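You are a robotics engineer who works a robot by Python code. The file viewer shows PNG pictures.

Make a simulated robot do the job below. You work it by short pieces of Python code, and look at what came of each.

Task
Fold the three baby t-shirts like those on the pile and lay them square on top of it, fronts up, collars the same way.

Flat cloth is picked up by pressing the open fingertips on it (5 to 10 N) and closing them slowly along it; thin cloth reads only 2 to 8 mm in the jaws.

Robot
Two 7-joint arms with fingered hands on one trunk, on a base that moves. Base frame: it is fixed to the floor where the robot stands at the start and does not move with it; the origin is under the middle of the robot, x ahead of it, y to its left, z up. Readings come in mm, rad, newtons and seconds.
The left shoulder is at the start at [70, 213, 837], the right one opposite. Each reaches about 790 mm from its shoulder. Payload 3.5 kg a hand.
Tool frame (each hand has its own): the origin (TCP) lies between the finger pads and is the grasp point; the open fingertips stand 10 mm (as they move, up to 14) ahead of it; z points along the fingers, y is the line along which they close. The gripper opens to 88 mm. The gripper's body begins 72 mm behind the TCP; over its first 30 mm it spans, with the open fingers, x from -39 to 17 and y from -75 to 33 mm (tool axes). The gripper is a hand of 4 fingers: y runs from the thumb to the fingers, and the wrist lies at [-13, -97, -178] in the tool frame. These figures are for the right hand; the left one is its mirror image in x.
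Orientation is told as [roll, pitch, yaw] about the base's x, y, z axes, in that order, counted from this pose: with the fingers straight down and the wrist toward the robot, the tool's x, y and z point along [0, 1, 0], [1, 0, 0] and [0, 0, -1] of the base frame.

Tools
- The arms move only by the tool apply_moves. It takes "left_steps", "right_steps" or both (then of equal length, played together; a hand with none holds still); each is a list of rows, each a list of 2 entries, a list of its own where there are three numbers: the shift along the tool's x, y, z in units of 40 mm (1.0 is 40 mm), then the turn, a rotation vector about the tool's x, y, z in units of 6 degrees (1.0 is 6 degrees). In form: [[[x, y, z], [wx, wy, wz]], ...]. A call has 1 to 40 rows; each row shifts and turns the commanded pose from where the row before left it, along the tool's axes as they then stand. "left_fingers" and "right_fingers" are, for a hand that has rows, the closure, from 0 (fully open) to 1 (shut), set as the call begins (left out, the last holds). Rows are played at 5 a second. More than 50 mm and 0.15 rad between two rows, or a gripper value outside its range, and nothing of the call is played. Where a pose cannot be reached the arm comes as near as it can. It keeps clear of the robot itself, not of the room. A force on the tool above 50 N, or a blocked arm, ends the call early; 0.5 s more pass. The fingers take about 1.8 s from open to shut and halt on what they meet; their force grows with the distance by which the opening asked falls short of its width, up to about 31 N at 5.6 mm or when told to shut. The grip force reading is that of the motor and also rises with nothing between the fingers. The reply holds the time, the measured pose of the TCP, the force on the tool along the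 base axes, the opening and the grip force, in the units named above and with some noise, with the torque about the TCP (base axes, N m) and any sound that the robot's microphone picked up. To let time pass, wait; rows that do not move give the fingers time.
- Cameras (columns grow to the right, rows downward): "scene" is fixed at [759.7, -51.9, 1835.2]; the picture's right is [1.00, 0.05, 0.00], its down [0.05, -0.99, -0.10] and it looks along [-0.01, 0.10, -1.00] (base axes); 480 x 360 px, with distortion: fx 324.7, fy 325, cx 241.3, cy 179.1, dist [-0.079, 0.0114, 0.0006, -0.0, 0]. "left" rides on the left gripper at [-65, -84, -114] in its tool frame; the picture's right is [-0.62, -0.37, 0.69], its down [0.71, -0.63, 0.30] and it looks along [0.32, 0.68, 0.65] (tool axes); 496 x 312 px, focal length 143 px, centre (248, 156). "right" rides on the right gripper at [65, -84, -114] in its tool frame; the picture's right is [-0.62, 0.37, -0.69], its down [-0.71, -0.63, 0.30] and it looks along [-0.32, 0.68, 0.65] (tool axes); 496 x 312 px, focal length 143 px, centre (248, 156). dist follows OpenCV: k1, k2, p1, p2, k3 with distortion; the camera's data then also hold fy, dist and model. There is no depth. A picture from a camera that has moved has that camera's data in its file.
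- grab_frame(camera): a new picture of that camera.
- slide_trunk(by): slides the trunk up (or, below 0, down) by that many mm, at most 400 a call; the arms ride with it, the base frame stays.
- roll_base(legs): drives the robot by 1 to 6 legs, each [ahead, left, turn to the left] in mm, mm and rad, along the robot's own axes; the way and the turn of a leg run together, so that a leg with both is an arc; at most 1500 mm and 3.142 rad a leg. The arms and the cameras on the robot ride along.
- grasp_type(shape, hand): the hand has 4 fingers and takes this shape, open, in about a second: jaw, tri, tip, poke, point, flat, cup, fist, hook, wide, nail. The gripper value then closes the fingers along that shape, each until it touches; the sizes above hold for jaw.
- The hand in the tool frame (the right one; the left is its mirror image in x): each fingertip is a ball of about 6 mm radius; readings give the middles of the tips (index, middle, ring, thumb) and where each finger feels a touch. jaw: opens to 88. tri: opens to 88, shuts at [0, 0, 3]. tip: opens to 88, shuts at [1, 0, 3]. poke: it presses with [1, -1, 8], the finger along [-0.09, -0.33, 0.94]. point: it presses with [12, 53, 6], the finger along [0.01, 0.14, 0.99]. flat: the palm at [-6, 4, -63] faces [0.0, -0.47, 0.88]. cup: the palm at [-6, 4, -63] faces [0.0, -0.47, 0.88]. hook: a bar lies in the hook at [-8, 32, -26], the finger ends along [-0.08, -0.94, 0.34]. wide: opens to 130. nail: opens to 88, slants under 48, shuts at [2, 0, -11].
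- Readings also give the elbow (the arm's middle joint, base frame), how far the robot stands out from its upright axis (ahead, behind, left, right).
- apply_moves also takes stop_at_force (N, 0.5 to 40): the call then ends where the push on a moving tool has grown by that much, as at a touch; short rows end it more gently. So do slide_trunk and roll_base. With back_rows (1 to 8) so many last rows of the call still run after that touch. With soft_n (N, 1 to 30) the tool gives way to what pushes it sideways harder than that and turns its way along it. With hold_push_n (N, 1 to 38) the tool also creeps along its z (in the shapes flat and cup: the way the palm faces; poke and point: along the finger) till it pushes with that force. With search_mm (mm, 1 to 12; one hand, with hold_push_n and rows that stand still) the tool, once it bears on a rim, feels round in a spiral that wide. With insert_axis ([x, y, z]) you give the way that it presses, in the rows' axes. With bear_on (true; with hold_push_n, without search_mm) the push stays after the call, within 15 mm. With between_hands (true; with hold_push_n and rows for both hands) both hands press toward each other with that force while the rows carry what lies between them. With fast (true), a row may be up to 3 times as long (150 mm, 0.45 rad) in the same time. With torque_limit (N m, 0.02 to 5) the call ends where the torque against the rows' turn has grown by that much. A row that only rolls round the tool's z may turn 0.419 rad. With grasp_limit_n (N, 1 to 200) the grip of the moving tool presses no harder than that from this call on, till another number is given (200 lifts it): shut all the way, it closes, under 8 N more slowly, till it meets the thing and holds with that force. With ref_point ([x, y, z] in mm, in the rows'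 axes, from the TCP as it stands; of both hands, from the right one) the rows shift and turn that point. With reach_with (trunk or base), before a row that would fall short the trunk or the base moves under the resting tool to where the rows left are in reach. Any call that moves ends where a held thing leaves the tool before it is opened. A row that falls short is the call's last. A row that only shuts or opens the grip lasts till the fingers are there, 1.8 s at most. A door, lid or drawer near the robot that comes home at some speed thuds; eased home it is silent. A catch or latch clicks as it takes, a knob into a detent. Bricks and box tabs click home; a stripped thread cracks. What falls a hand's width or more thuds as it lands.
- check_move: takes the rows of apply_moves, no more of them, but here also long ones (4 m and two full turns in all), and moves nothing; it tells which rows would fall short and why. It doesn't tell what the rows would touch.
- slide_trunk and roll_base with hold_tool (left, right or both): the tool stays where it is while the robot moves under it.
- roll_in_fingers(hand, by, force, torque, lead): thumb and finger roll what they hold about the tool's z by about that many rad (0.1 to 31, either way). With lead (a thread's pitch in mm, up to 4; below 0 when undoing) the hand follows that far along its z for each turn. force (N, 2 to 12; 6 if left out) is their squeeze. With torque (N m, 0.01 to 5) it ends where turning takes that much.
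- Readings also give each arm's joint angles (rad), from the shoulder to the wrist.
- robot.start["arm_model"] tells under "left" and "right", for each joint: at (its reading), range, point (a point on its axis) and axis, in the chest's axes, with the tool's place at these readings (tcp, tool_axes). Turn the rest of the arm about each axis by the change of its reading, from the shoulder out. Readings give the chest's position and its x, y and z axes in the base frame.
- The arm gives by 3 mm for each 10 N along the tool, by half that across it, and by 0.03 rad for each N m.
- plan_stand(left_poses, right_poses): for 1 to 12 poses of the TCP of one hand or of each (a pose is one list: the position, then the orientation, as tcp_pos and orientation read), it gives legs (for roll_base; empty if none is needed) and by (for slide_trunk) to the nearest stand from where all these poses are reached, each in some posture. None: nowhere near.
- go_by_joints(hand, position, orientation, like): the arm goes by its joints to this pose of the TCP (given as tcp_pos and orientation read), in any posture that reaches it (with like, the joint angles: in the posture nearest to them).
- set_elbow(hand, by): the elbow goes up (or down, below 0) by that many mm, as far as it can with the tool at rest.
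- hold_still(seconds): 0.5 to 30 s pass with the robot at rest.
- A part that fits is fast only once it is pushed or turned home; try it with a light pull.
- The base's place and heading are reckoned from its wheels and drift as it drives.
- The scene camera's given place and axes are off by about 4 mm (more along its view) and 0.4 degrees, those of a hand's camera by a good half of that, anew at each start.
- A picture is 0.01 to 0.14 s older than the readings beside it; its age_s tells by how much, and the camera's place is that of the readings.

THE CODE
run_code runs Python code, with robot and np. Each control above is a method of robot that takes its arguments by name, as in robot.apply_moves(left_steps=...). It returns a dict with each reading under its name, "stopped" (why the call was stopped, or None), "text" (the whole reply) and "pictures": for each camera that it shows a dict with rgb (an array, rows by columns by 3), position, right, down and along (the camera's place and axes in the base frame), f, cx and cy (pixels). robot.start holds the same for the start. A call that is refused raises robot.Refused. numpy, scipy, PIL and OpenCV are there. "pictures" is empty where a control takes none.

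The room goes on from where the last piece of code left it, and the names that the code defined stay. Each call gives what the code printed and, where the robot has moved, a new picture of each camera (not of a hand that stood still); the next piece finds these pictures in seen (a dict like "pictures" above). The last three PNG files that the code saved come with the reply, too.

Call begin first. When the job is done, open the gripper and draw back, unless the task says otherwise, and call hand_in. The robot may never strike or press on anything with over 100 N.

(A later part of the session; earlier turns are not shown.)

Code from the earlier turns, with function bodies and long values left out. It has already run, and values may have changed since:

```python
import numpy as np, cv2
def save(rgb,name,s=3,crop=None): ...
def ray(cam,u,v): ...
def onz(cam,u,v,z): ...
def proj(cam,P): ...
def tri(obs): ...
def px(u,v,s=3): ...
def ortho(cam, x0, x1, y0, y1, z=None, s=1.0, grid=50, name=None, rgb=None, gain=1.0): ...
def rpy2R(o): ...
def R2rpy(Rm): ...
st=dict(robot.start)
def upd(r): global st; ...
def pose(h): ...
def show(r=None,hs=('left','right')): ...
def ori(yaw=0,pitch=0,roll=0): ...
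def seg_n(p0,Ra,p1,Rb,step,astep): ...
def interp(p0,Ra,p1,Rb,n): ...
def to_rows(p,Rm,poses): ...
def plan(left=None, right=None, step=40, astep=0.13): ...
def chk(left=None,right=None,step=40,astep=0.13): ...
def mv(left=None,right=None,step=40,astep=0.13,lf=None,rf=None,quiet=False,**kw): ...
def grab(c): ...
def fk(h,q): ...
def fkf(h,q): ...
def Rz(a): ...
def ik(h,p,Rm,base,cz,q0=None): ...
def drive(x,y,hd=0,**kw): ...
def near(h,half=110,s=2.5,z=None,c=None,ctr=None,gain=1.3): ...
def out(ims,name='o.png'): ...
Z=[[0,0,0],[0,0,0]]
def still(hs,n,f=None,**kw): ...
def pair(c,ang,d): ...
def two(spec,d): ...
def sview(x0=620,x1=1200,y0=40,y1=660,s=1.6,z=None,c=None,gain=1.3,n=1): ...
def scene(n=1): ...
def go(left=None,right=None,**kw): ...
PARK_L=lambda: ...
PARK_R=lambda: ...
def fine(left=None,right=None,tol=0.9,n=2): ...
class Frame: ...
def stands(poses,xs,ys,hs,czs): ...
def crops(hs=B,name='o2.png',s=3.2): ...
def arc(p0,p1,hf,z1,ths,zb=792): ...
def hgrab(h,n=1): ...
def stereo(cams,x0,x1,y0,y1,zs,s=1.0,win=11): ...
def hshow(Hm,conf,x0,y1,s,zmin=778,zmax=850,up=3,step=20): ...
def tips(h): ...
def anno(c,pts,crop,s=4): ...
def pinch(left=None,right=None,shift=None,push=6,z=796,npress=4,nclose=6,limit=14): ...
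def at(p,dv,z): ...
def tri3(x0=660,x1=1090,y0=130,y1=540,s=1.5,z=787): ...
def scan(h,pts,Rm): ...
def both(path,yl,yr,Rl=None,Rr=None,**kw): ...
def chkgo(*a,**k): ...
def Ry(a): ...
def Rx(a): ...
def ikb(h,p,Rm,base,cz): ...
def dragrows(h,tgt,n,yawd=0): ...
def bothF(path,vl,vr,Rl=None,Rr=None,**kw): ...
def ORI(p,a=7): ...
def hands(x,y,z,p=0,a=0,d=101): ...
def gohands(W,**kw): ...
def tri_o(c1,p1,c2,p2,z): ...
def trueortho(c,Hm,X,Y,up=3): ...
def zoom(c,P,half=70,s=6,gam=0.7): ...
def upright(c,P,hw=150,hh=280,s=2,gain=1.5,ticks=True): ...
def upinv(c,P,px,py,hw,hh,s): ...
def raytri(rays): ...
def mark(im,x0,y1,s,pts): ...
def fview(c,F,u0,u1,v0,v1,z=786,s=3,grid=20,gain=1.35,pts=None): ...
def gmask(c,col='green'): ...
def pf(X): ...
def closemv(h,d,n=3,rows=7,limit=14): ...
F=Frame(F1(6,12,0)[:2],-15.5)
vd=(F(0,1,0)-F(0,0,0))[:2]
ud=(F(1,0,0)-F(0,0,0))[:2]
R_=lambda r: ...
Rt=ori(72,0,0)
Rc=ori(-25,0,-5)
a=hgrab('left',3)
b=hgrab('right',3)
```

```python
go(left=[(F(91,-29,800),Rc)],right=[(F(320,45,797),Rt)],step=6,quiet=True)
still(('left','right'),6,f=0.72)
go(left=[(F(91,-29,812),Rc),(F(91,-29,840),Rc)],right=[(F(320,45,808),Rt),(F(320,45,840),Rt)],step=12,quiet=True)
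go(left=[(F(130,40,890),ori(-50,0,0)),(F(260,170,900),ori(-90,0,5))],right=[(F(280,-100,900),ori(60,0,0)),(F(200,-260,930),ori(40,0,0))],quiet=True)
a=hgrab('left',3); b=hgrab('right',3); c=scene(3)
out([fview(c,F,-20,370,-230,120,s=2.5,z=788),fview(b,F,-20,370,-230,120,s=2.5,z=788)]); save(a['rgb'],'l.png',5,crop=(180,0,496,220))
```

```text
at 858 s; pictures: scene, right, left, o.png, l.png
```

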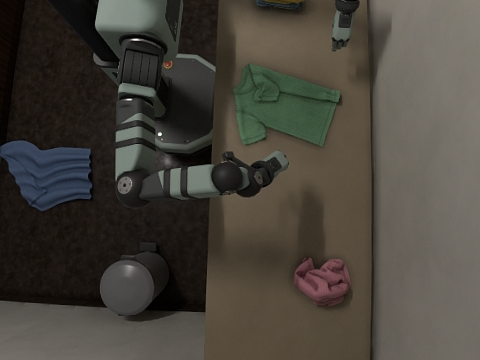

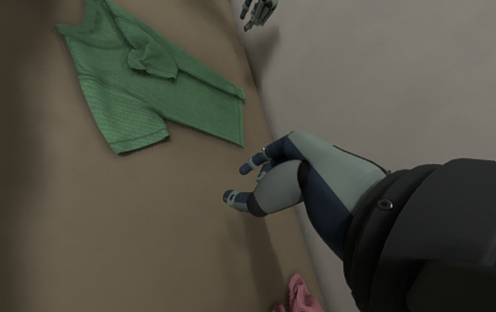

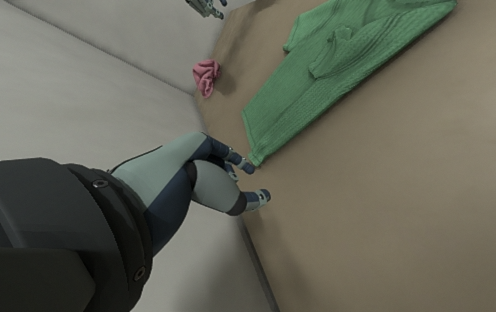

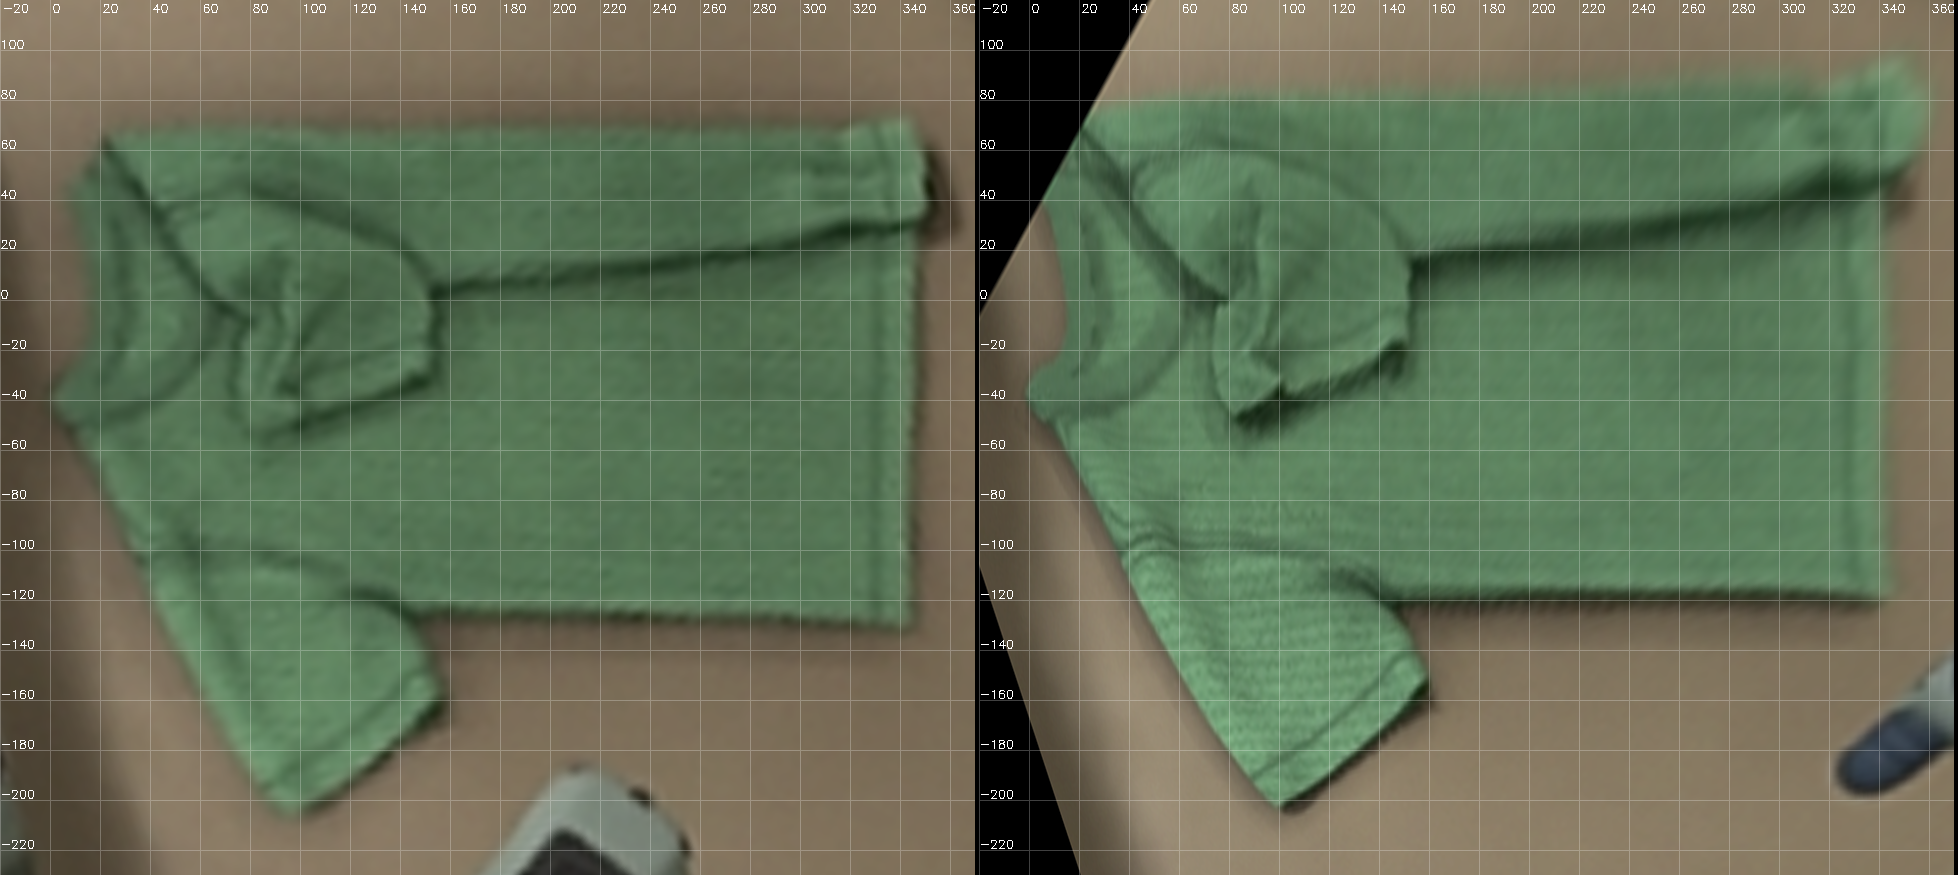

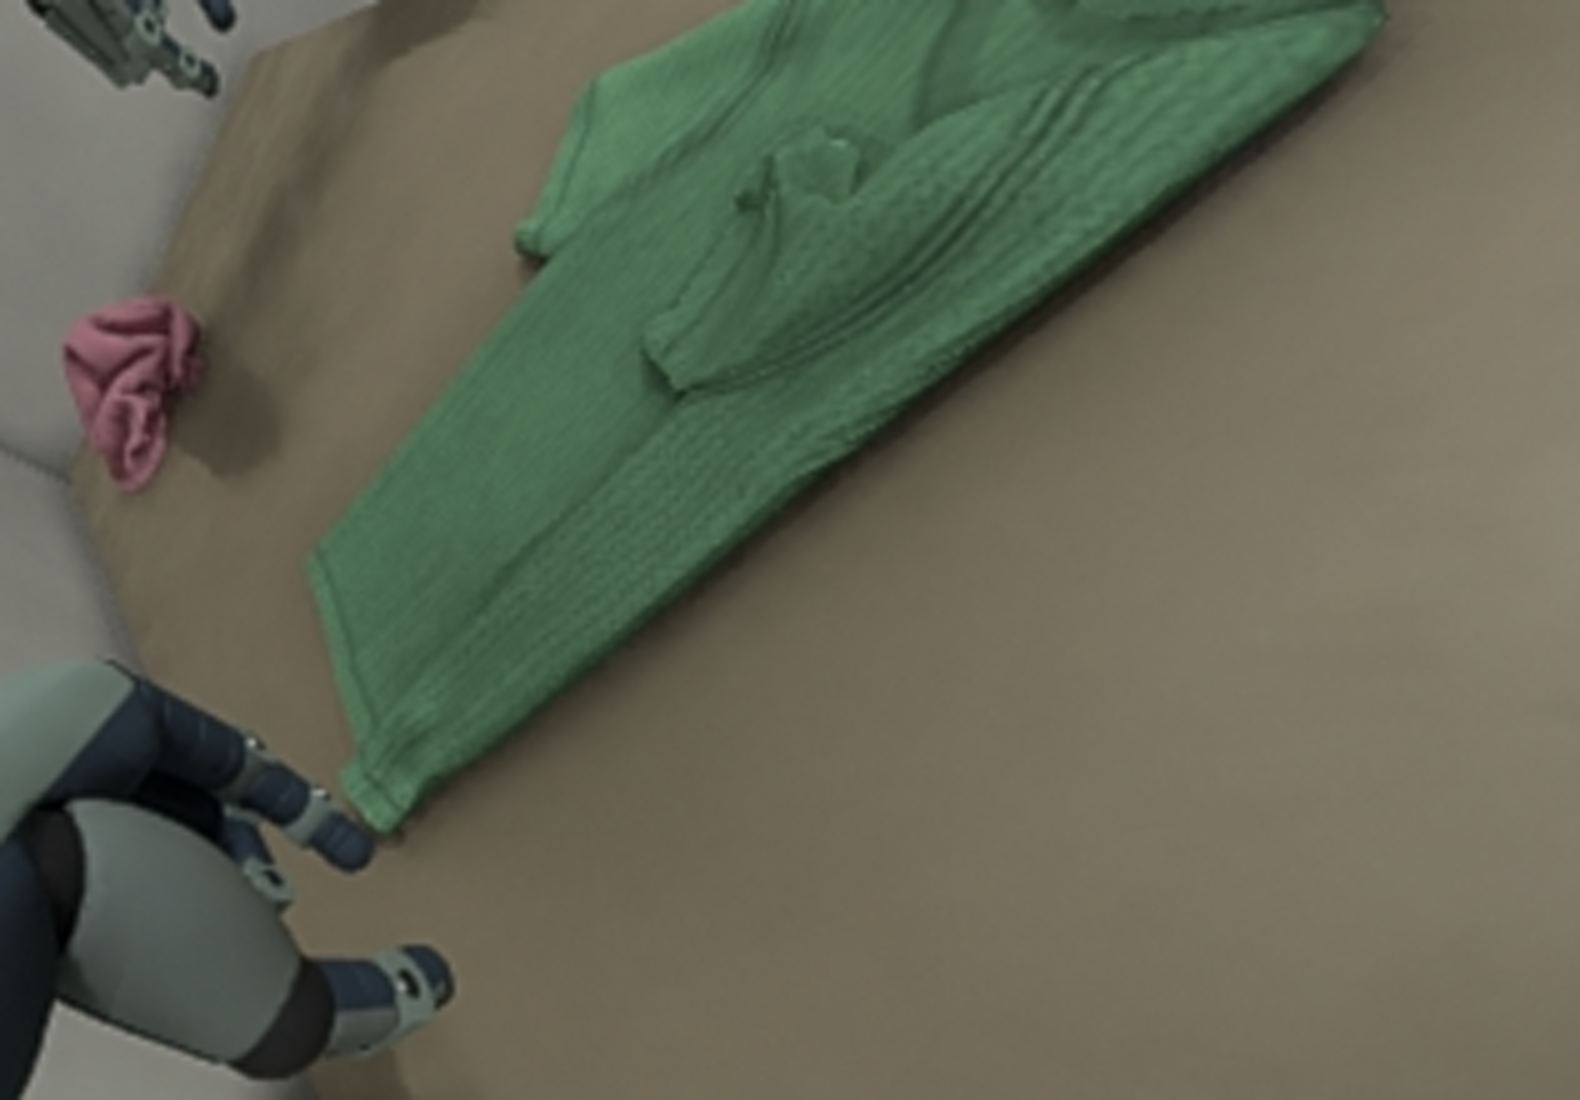

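```python
go(left=[((930,560,930),ori(-80,0,0))],right=[((860,250,930),ori(20,0,0))],quiet=True)
drive(416,465,-25)
RLs=ori(-107,5,0); RRs=ori(-3,0,5)
print(chk(left=[(F(325,-110,860),RLs),(F(325,-110,795),RLs),(F(325,-72,825),RLs),(F(325,-35,799),ori(-107,-15,0))],right=[(F(99,-188,860),RRs),(F(99,-188,795),RRs),(F(97,-72,900),RRs),(F(95,40,805),RRs)])['text'][:400])
```

```text
base [416.7, 460.8, -0.444] None
every row is in reach
left fingertips at the last pose, as now bent (base frame): [[1019.0, 261.0, 802.0], [1035.0, 290.0, 837.0], [1050.0, 290.0, 842.0], [1030.0, 297.0, 793.0]]
right fingertips at the last pose, as now bent (base frame): [[841.0, 412.0, 799.0], [820.0, 403.0, 841.0], [816.0, 388.0, 847.0], [805.0, 414.0, 800.0]]
at 862 s; pictures: scene, right, left
```

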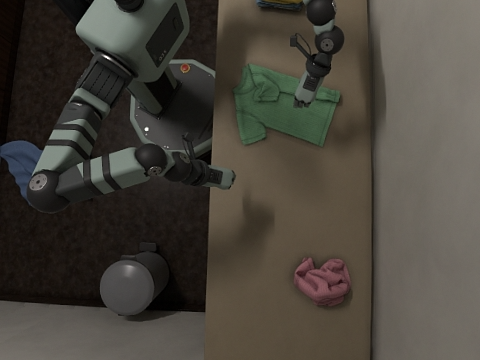

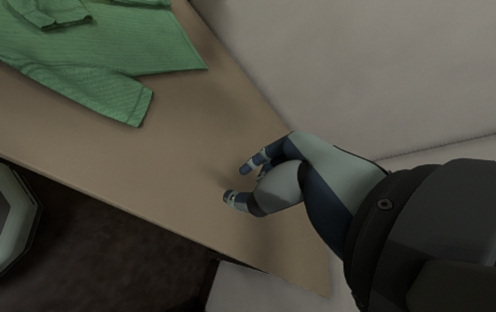

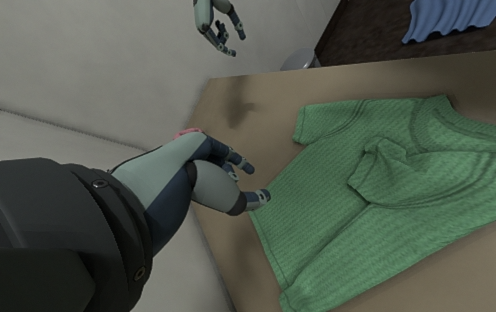

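```python
go(left=[(F(300,-80,880),RLs),(F(325,-110,825),RLs)],right=[(F(99,-200,880),RRs),(F(99,-188,825),RRs)],lf=0.77,rf=0.77)
a=hgrab('left',3); b=hgrab('right',3)
out([fview(b,F,-10,200,-230,90,s=3,pts=tips('right')),fview(a,F,130,370,-230,90,s=3,pts=tips('left')),fview(b,F,200,370,-230,90,s=3,pts=tips('left'))])
```

```text
t 863.6 stopped None base [416.7, 460.7, -0.443] chestz 1058.0
  left [1005.2, 206.3, 825.1] [ 1.000e-01  4.800e+00 -1.071e+02] F [0.2, -0.8, -0.4] w 19.0 g 0.1
  right [766.4, 192.1, 824.1] [ 4.9  0.1 -2.9] F [-1.4, -0.1, 0.4] w 20.0 g 0.1
  real s 2
at 864 s; pictures: scene, right, left, o.png
```

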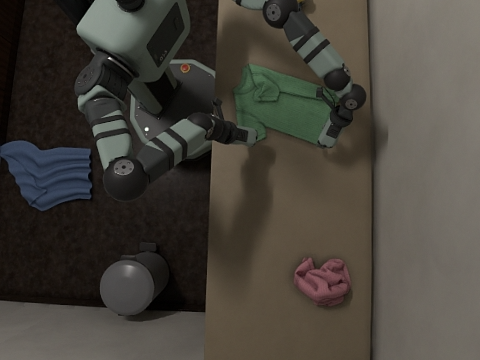

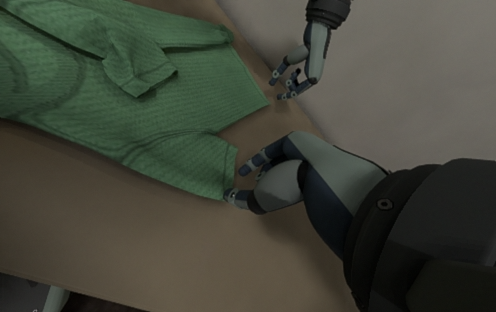

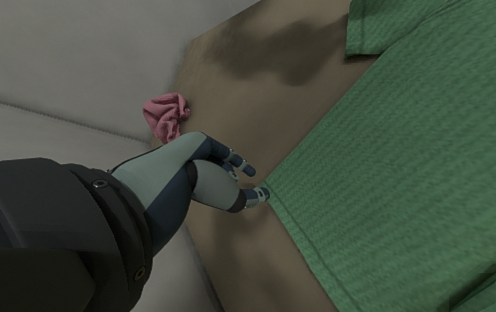

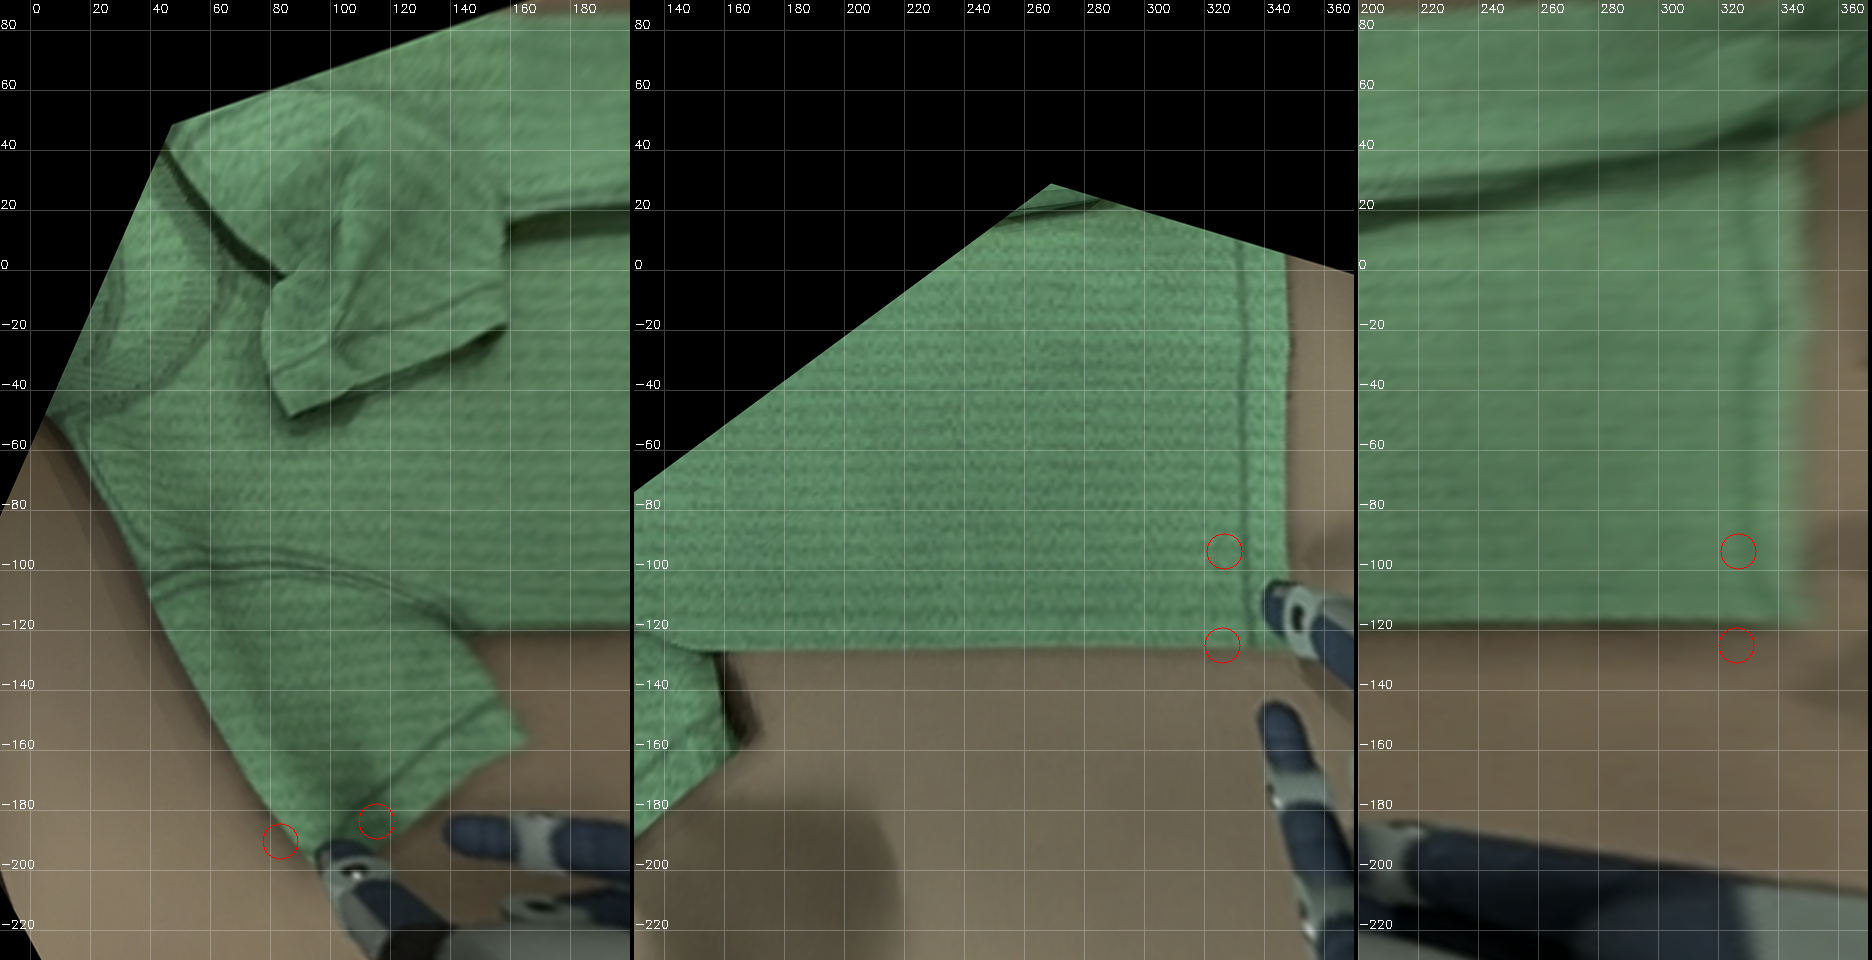

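```python
pinch(left=(F(332,-106.5,0)[:2],RLs),right=(F(101,-185,0)[:2],RRs),shift={'left':4*vd},push=6,z=792.5,npress=5,nclose=7,limit=14)
print(pf(pose('left')[0]),pf(pose('right')[0]))
go(left=[(F(332,-92,808),RLs)],right=[(F(100,-158,820),RRs)],step=10)
a=hgrab('left',3); b=hgrab('right',3)
save(a['rgb'],'l.png',5,crop=(160,40,460,300)); save(b['rgb'],'r.png',5,crop=(60,20,340,260))
```

```text
t 867.4 stopped None base [416.7, 460.8, -0.443] chestz 1056.7
  left [1011.5, 208.3, 791.5] [   0.2    4.7 -106.9] F [0.2, -1.0, 6.7] w 19.1 g 0.1
  right [767.8, 195.4, 790.8] [ 5.  -0.3 -3.4] F [-0.4, -0.9, 6.6] w 20.5 g 0.1
t 869.3 stopped None base [416.6, 460.8, -0.443] chestz 1056.7
  left [1013.0, 213.7, 790.8] [ 1.000e-01  4.900e+00 -1.069e+02] F [-0.1, 0.0, 2.4] w 0.0 g 14.4
  right [766.8, 196.4, 792.3] [ 5.1 -0.1 -3.4] F [-1.1, 0.4, 8.0] w 0.1 g 14.0
[[[-3.4, -5.8, 0.2], [5.0, 3.8, 0.7]], [[0.8, 5.7, 3.6], [-0.2, -4.9, 4.0]]]
[ 331.9 -100.5  790.8] [  99.3 -183.   792.3]
t 870.8 stopped None base [416.7, 460.7, -0.444] chestz 1055.8
  left [1014.5, 219.8, 804.8] [-1.00e-01  4.90e+00 -1.07e+02] F [0.2, 0.4, 1.5] w 0.0 g 14.1
  right [775.9, 219.2, 817.4] [ 5.   0.  -2.9] F [-0.2, 0.2, -0.7] w 0.1 g 14.3
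  real s 15
at 871 s; pictures: scene, right, left, l.png, r.png
```

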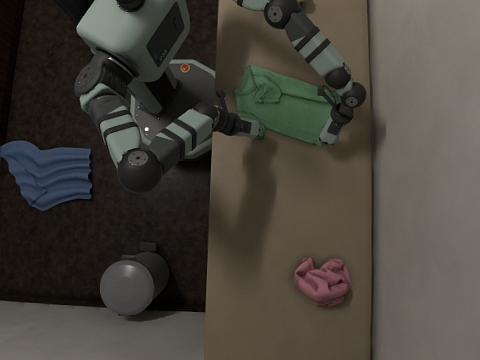

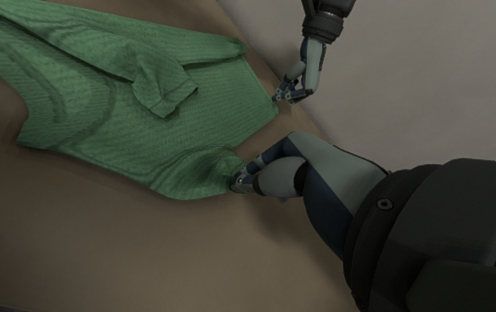

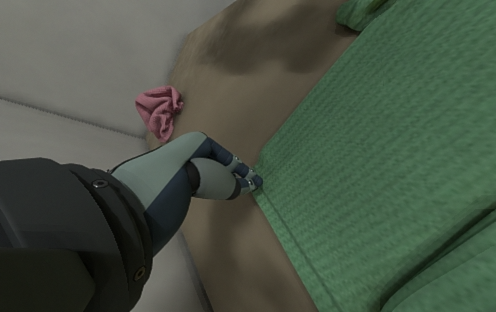

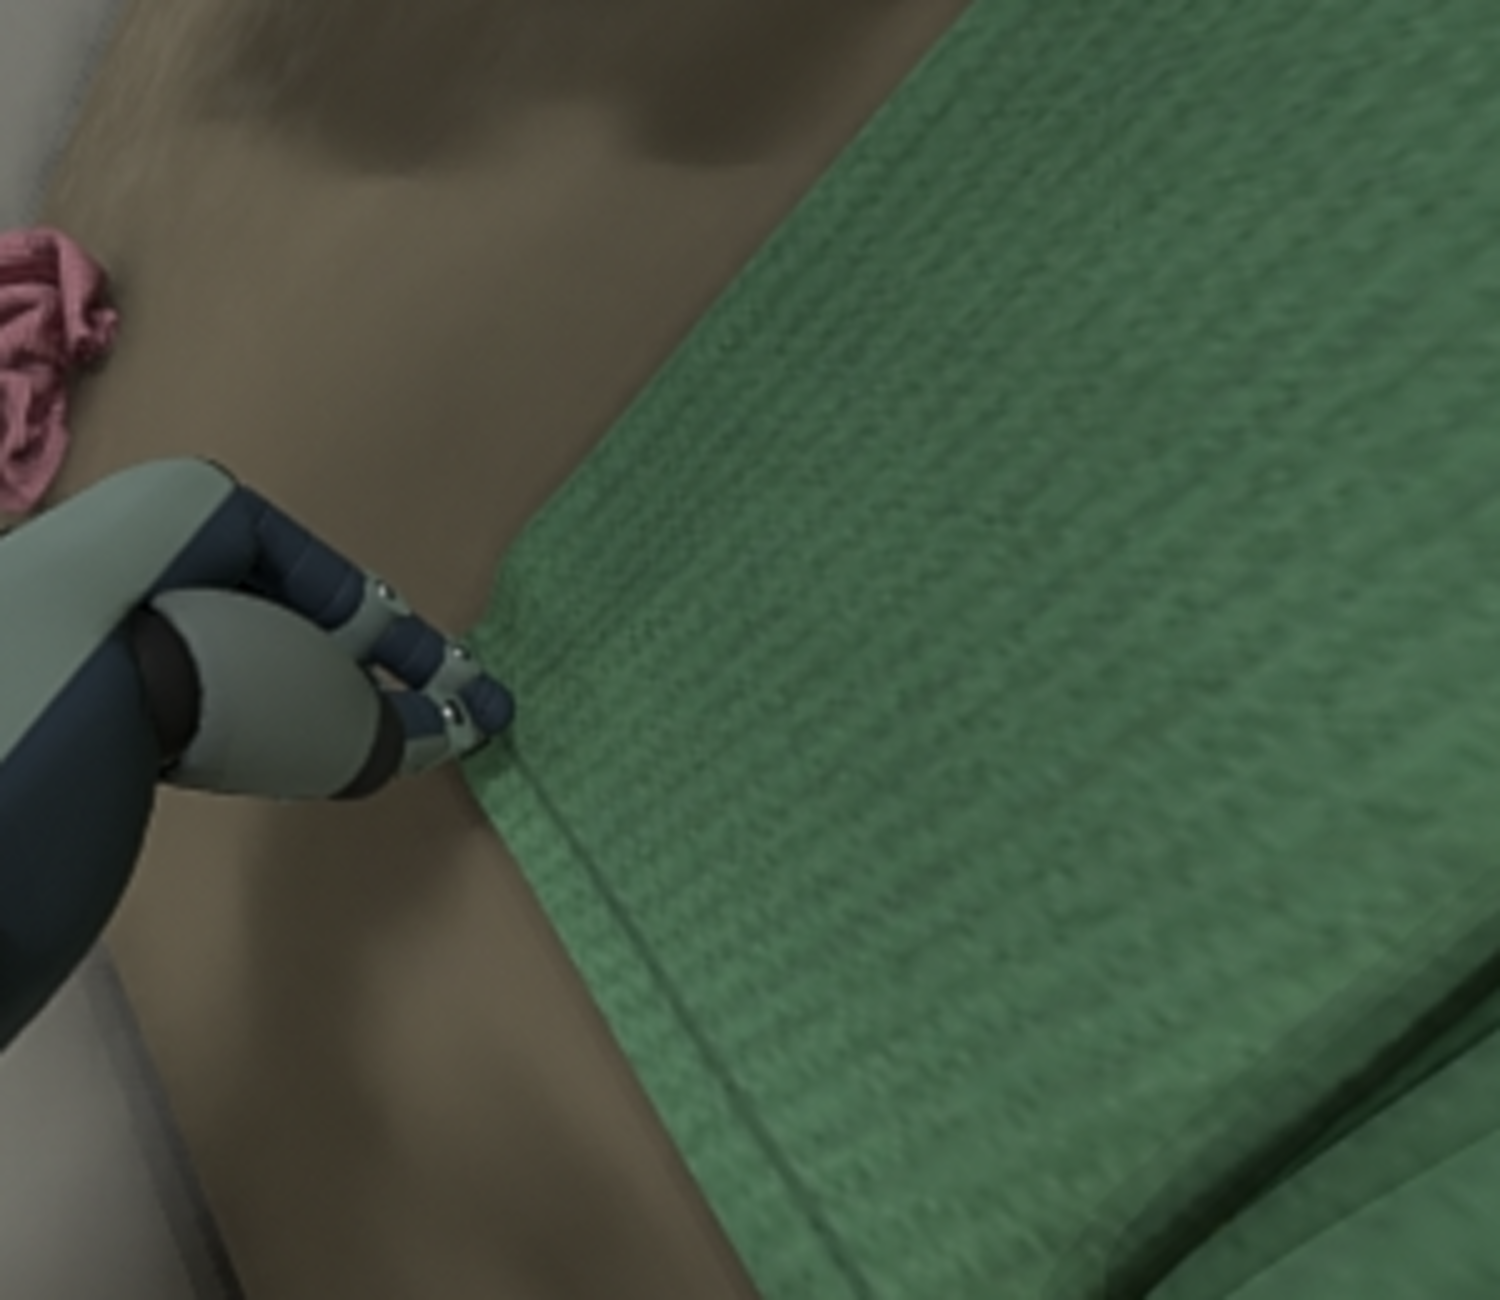

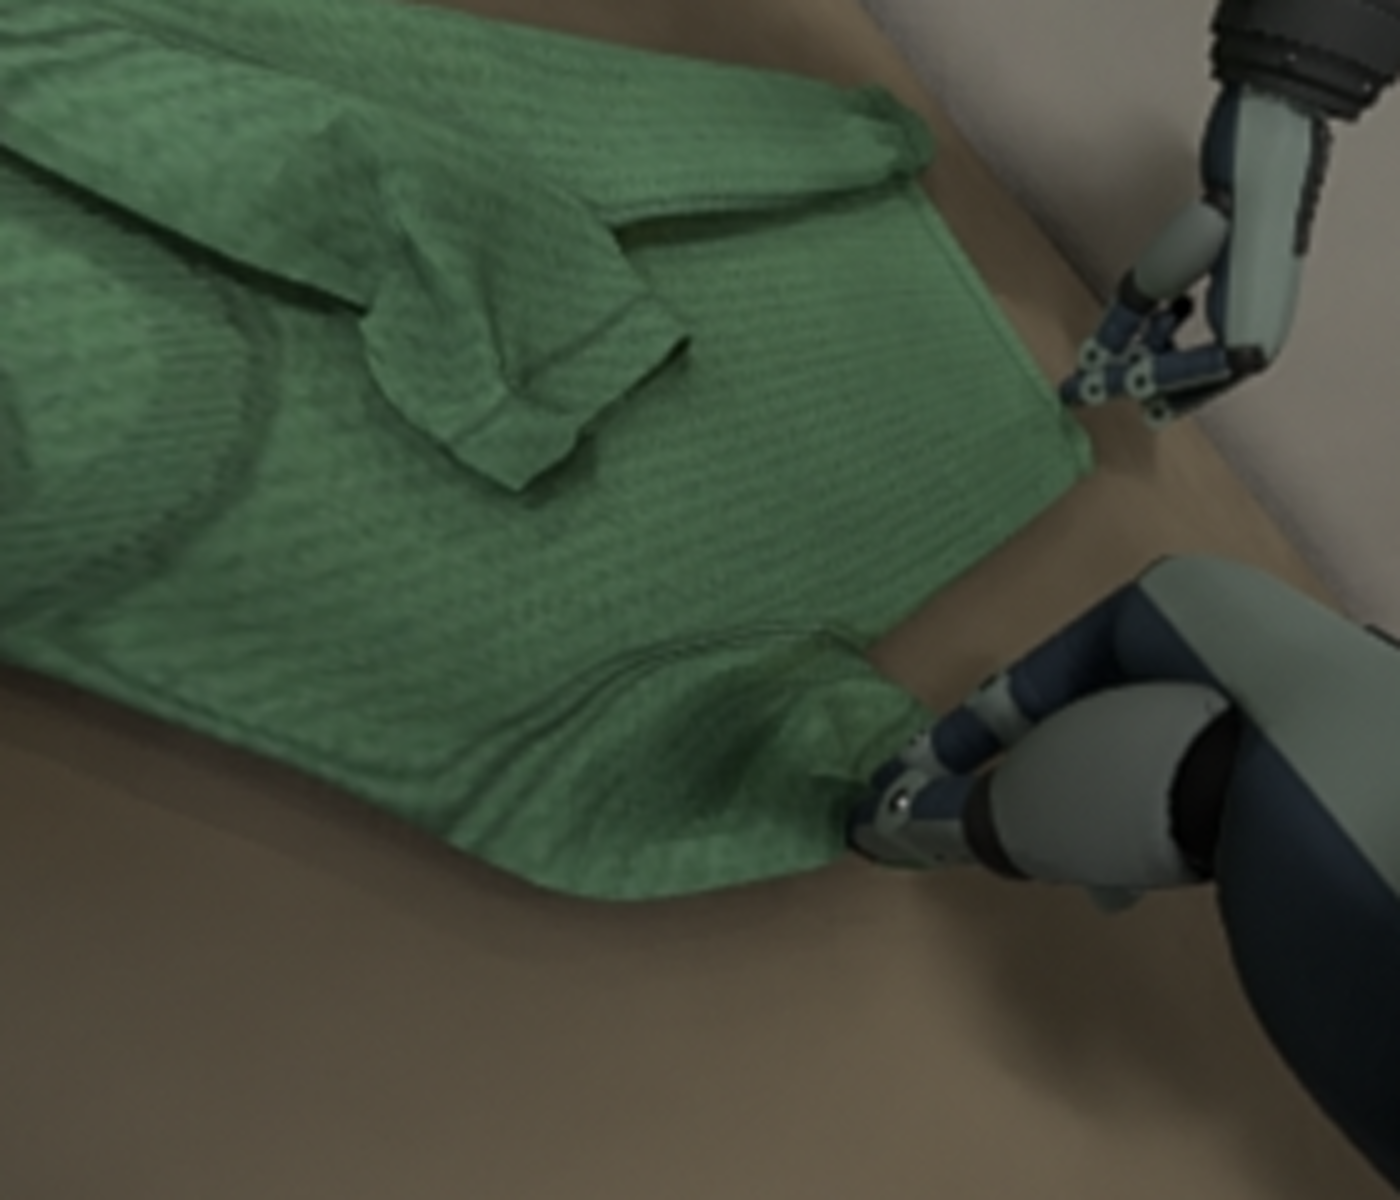

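```python
still(('left',),6,f=0.73)
RLs=ori(-25,0,0)
go(left=[(F(330,-105,825),ori(-70,0,0)),(F(326,-112,820),RLs)])
a=hgrab('left',3)
out([fview(a,F,240,380,-160,-20,s=5,pts=tips('left'))])
```

```text
t 878.8 stopped None base [416.6, 460.8, -0.444] chestz 1055.2
  left [1006.6, 204.7, 821.3] [ -0.1  -0.1 -25.1] F [0.1, -0.2, -0.1] w 24.1 g 0.0
  real s 42
at 879 s; pictures: scene, left, o.png
```

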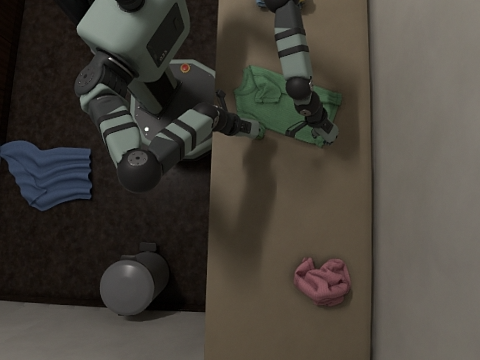

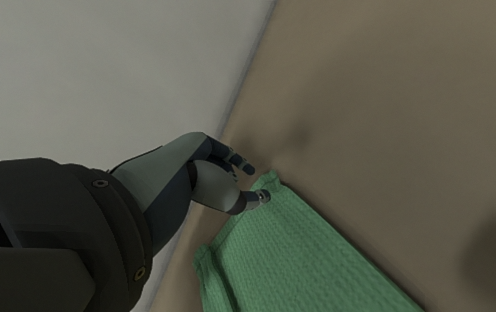

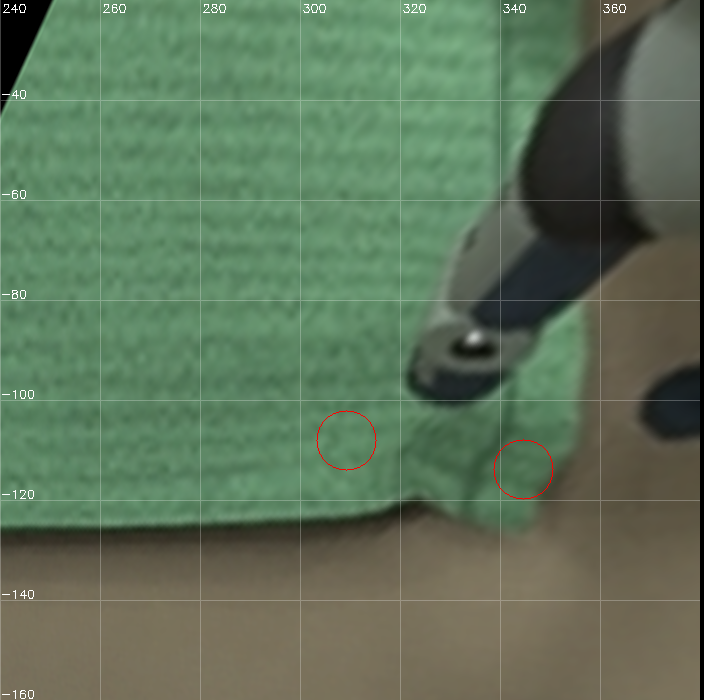

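```python
pinch(left=(F(324,-110,0)[:2],RLs),shift={'left':-5*ud},push=7,z=792.5,npress=5,nclose=7,limit=14)
print(pf(pose('left')[0]))
go(left=[(F(319,-95,808),RLs)],step=10)
a=hgrab('left',3); b=hgrab('right',3)
save(a['rgb'],'l.png',5,crop=(160,80,460,312)); save(b['rgb'],'r.png',8,crop=(180,20,340,160))
```

```text
t 881.7 stopped None base [416.6, 460.8, -0.444] chestz 1055.4
  left [1003.9, 207.0, 791.5] [ -0.1  -0.3 -25.2] F [-1.1, 0.8, 6.6] w 21.9 g 0.1
t 883.6 stopped None base [416.6, 460.7, -0.444] chestz 1055.4
  left [997.8, 206.5, 791.7] [ -0.1  -0.1 -25.3] F [-0.6, -0.9, 6.3] w 0.0 g 14.0
[[[-1.5, 2.6, 2.8], [0.4, -9.1, 3.1]]]
[ 319.2 -111.5  791.7]
t 884.7 stopped None base [416.7, 460.8, -0.444] chestz 1055.4
  left [1003.1, 222.5, 803.6] [ -0.1  -0.1 -24.8] F [-0.7, -0.6, 0.0] w 0.0 g 13.9
  real s 17
at 885 s; pictures: scene, left, l.png, r.png
```

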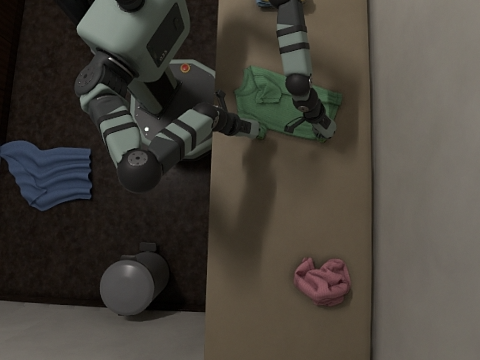

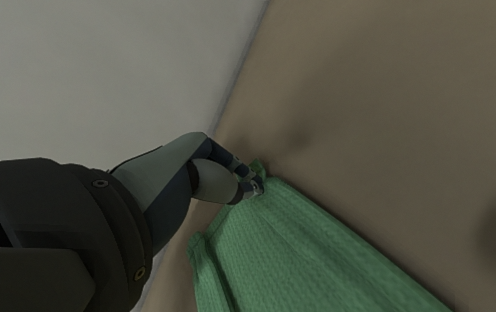

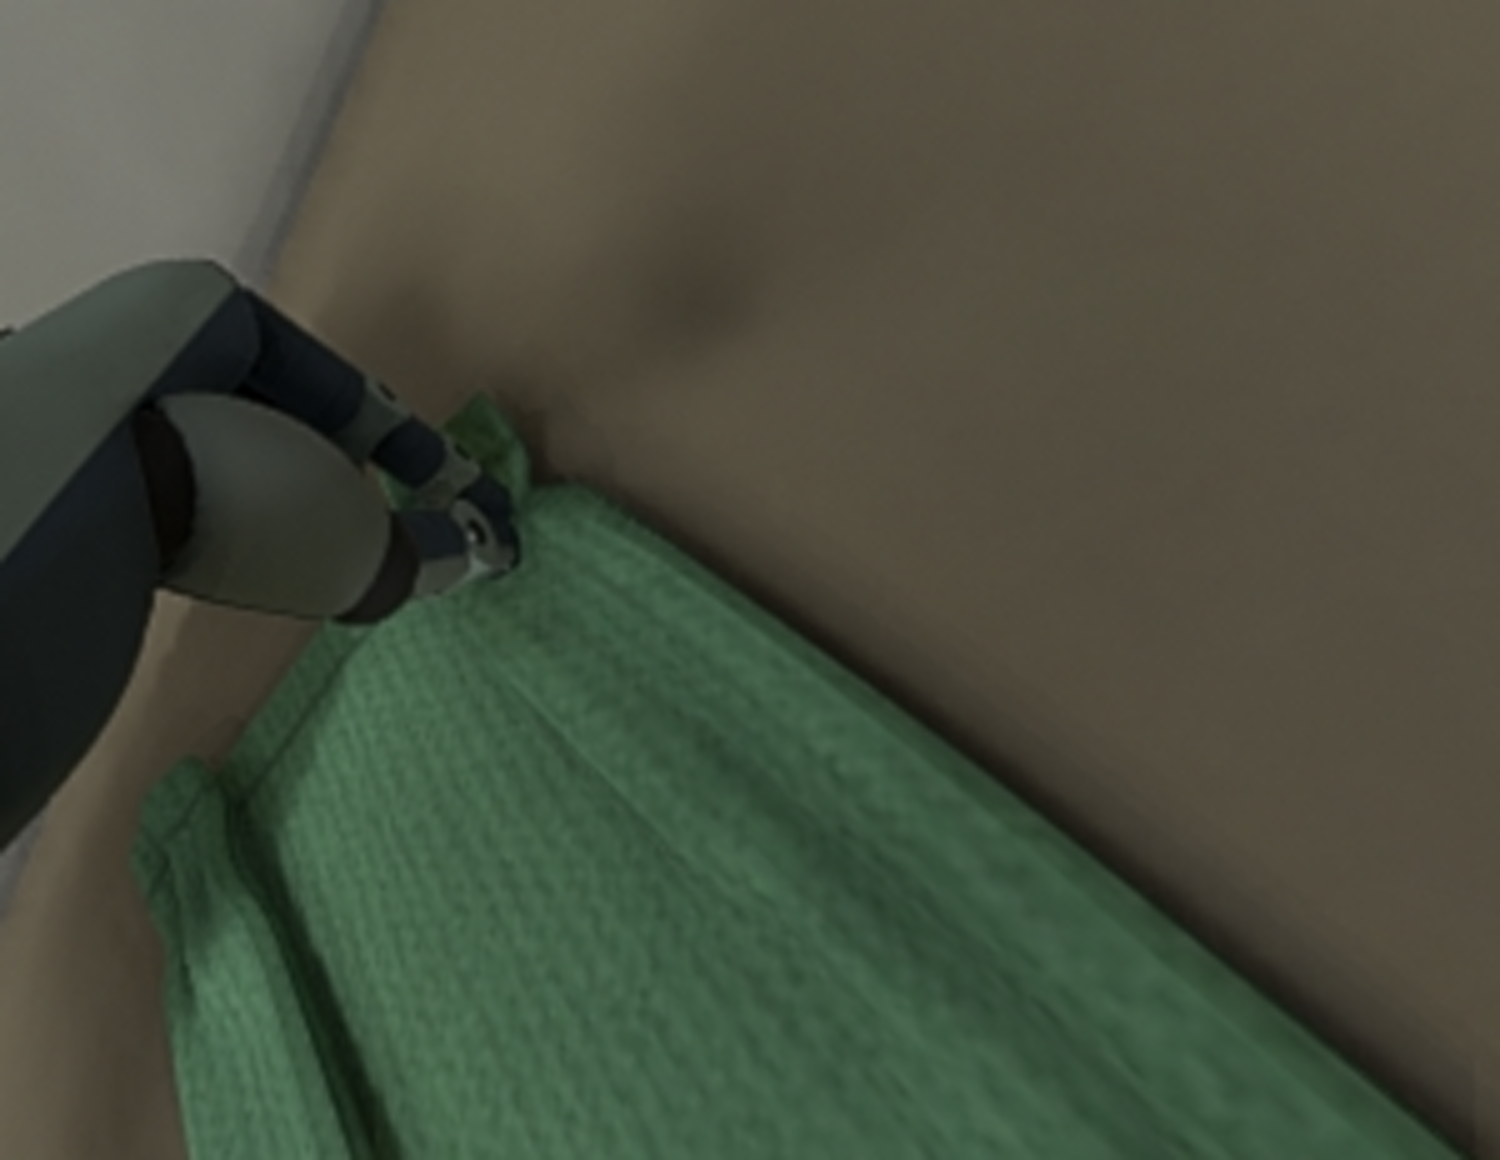

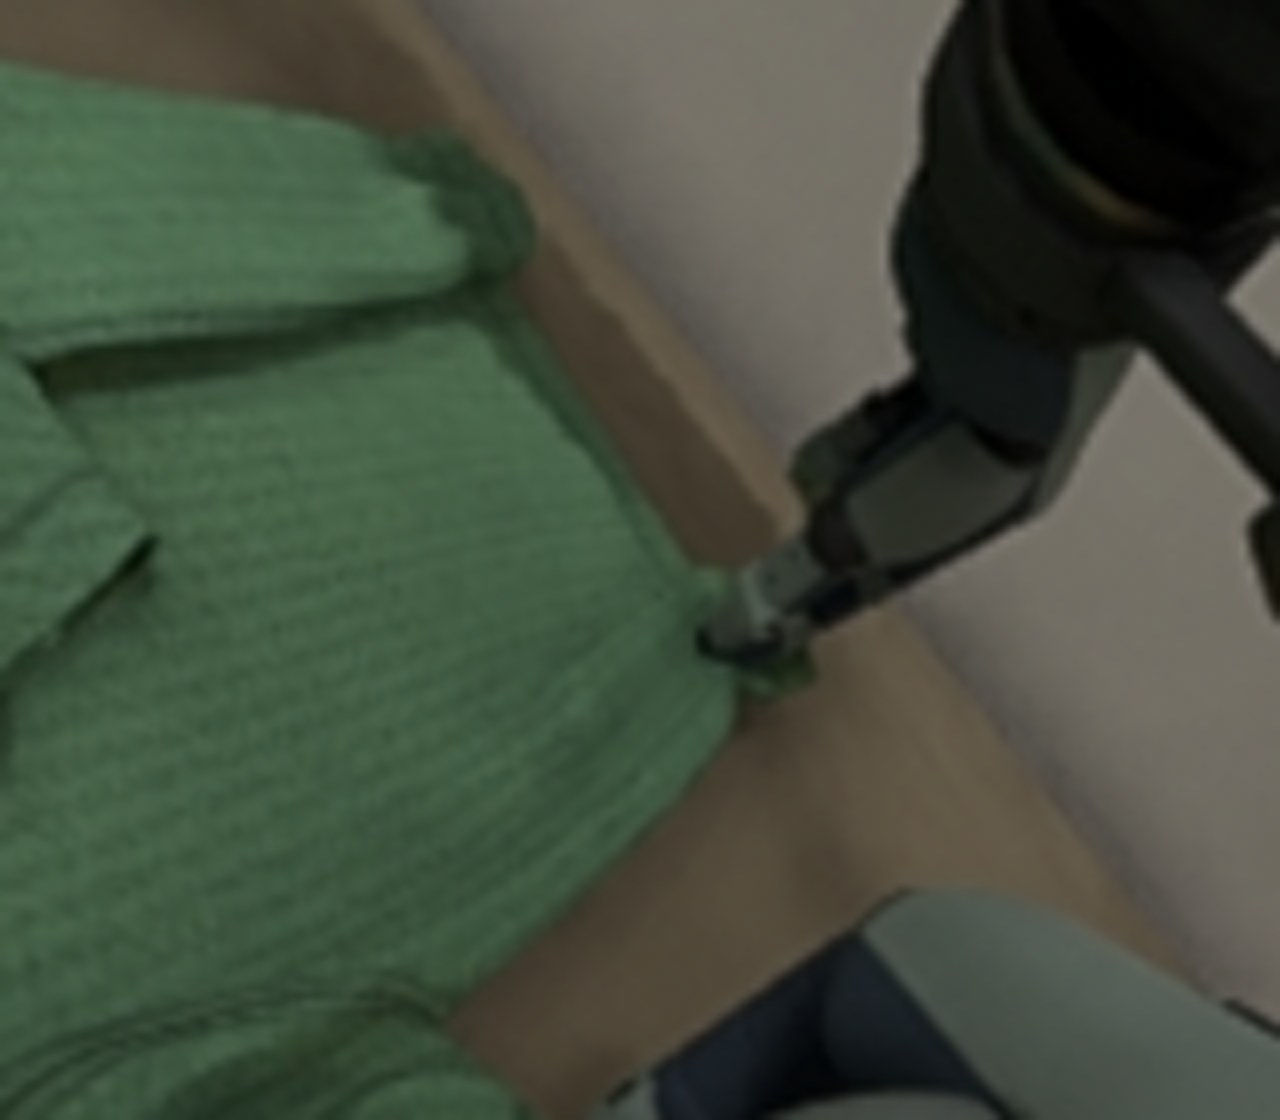

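```python
RL_=lambda r: ori(-25,0,r)
go(left=[(F(319,-93,815),RL_(-10)),(F(319,-85,824),RL_(-22)),(F(319,-72,830),RL_(-35))],right=[(F(99,-130,850),RRs),(F(98,-100,880),RRs),(F(97,-72,900),RRs)],step=12)
a=hgrab('left',3); b=hgrab('right',3)
save(a['rgb'],'l.png',5,crop=(160,80,460,312)); save(b['rgb'],'r.png',4,crop=(20,20,380,300))
```

```text
t 888.1 stopped None base [416.6, 460.8, -0.443] chestz 1055.5
  left [1007.4, 244.9, 832.3] [-34.8   0.2 -25. ] F [-0.5, -0.3, 0.6] w 0.0 g 14.2
  right [793.7, 303.7, 898.3] [ 4.9  0.  -2.9] F [-0.1, 0.1, 0.6] w 0.1 g 13.7
  real s 34
at 888 s; pictures: scene, right, left, l.png, r.png
```

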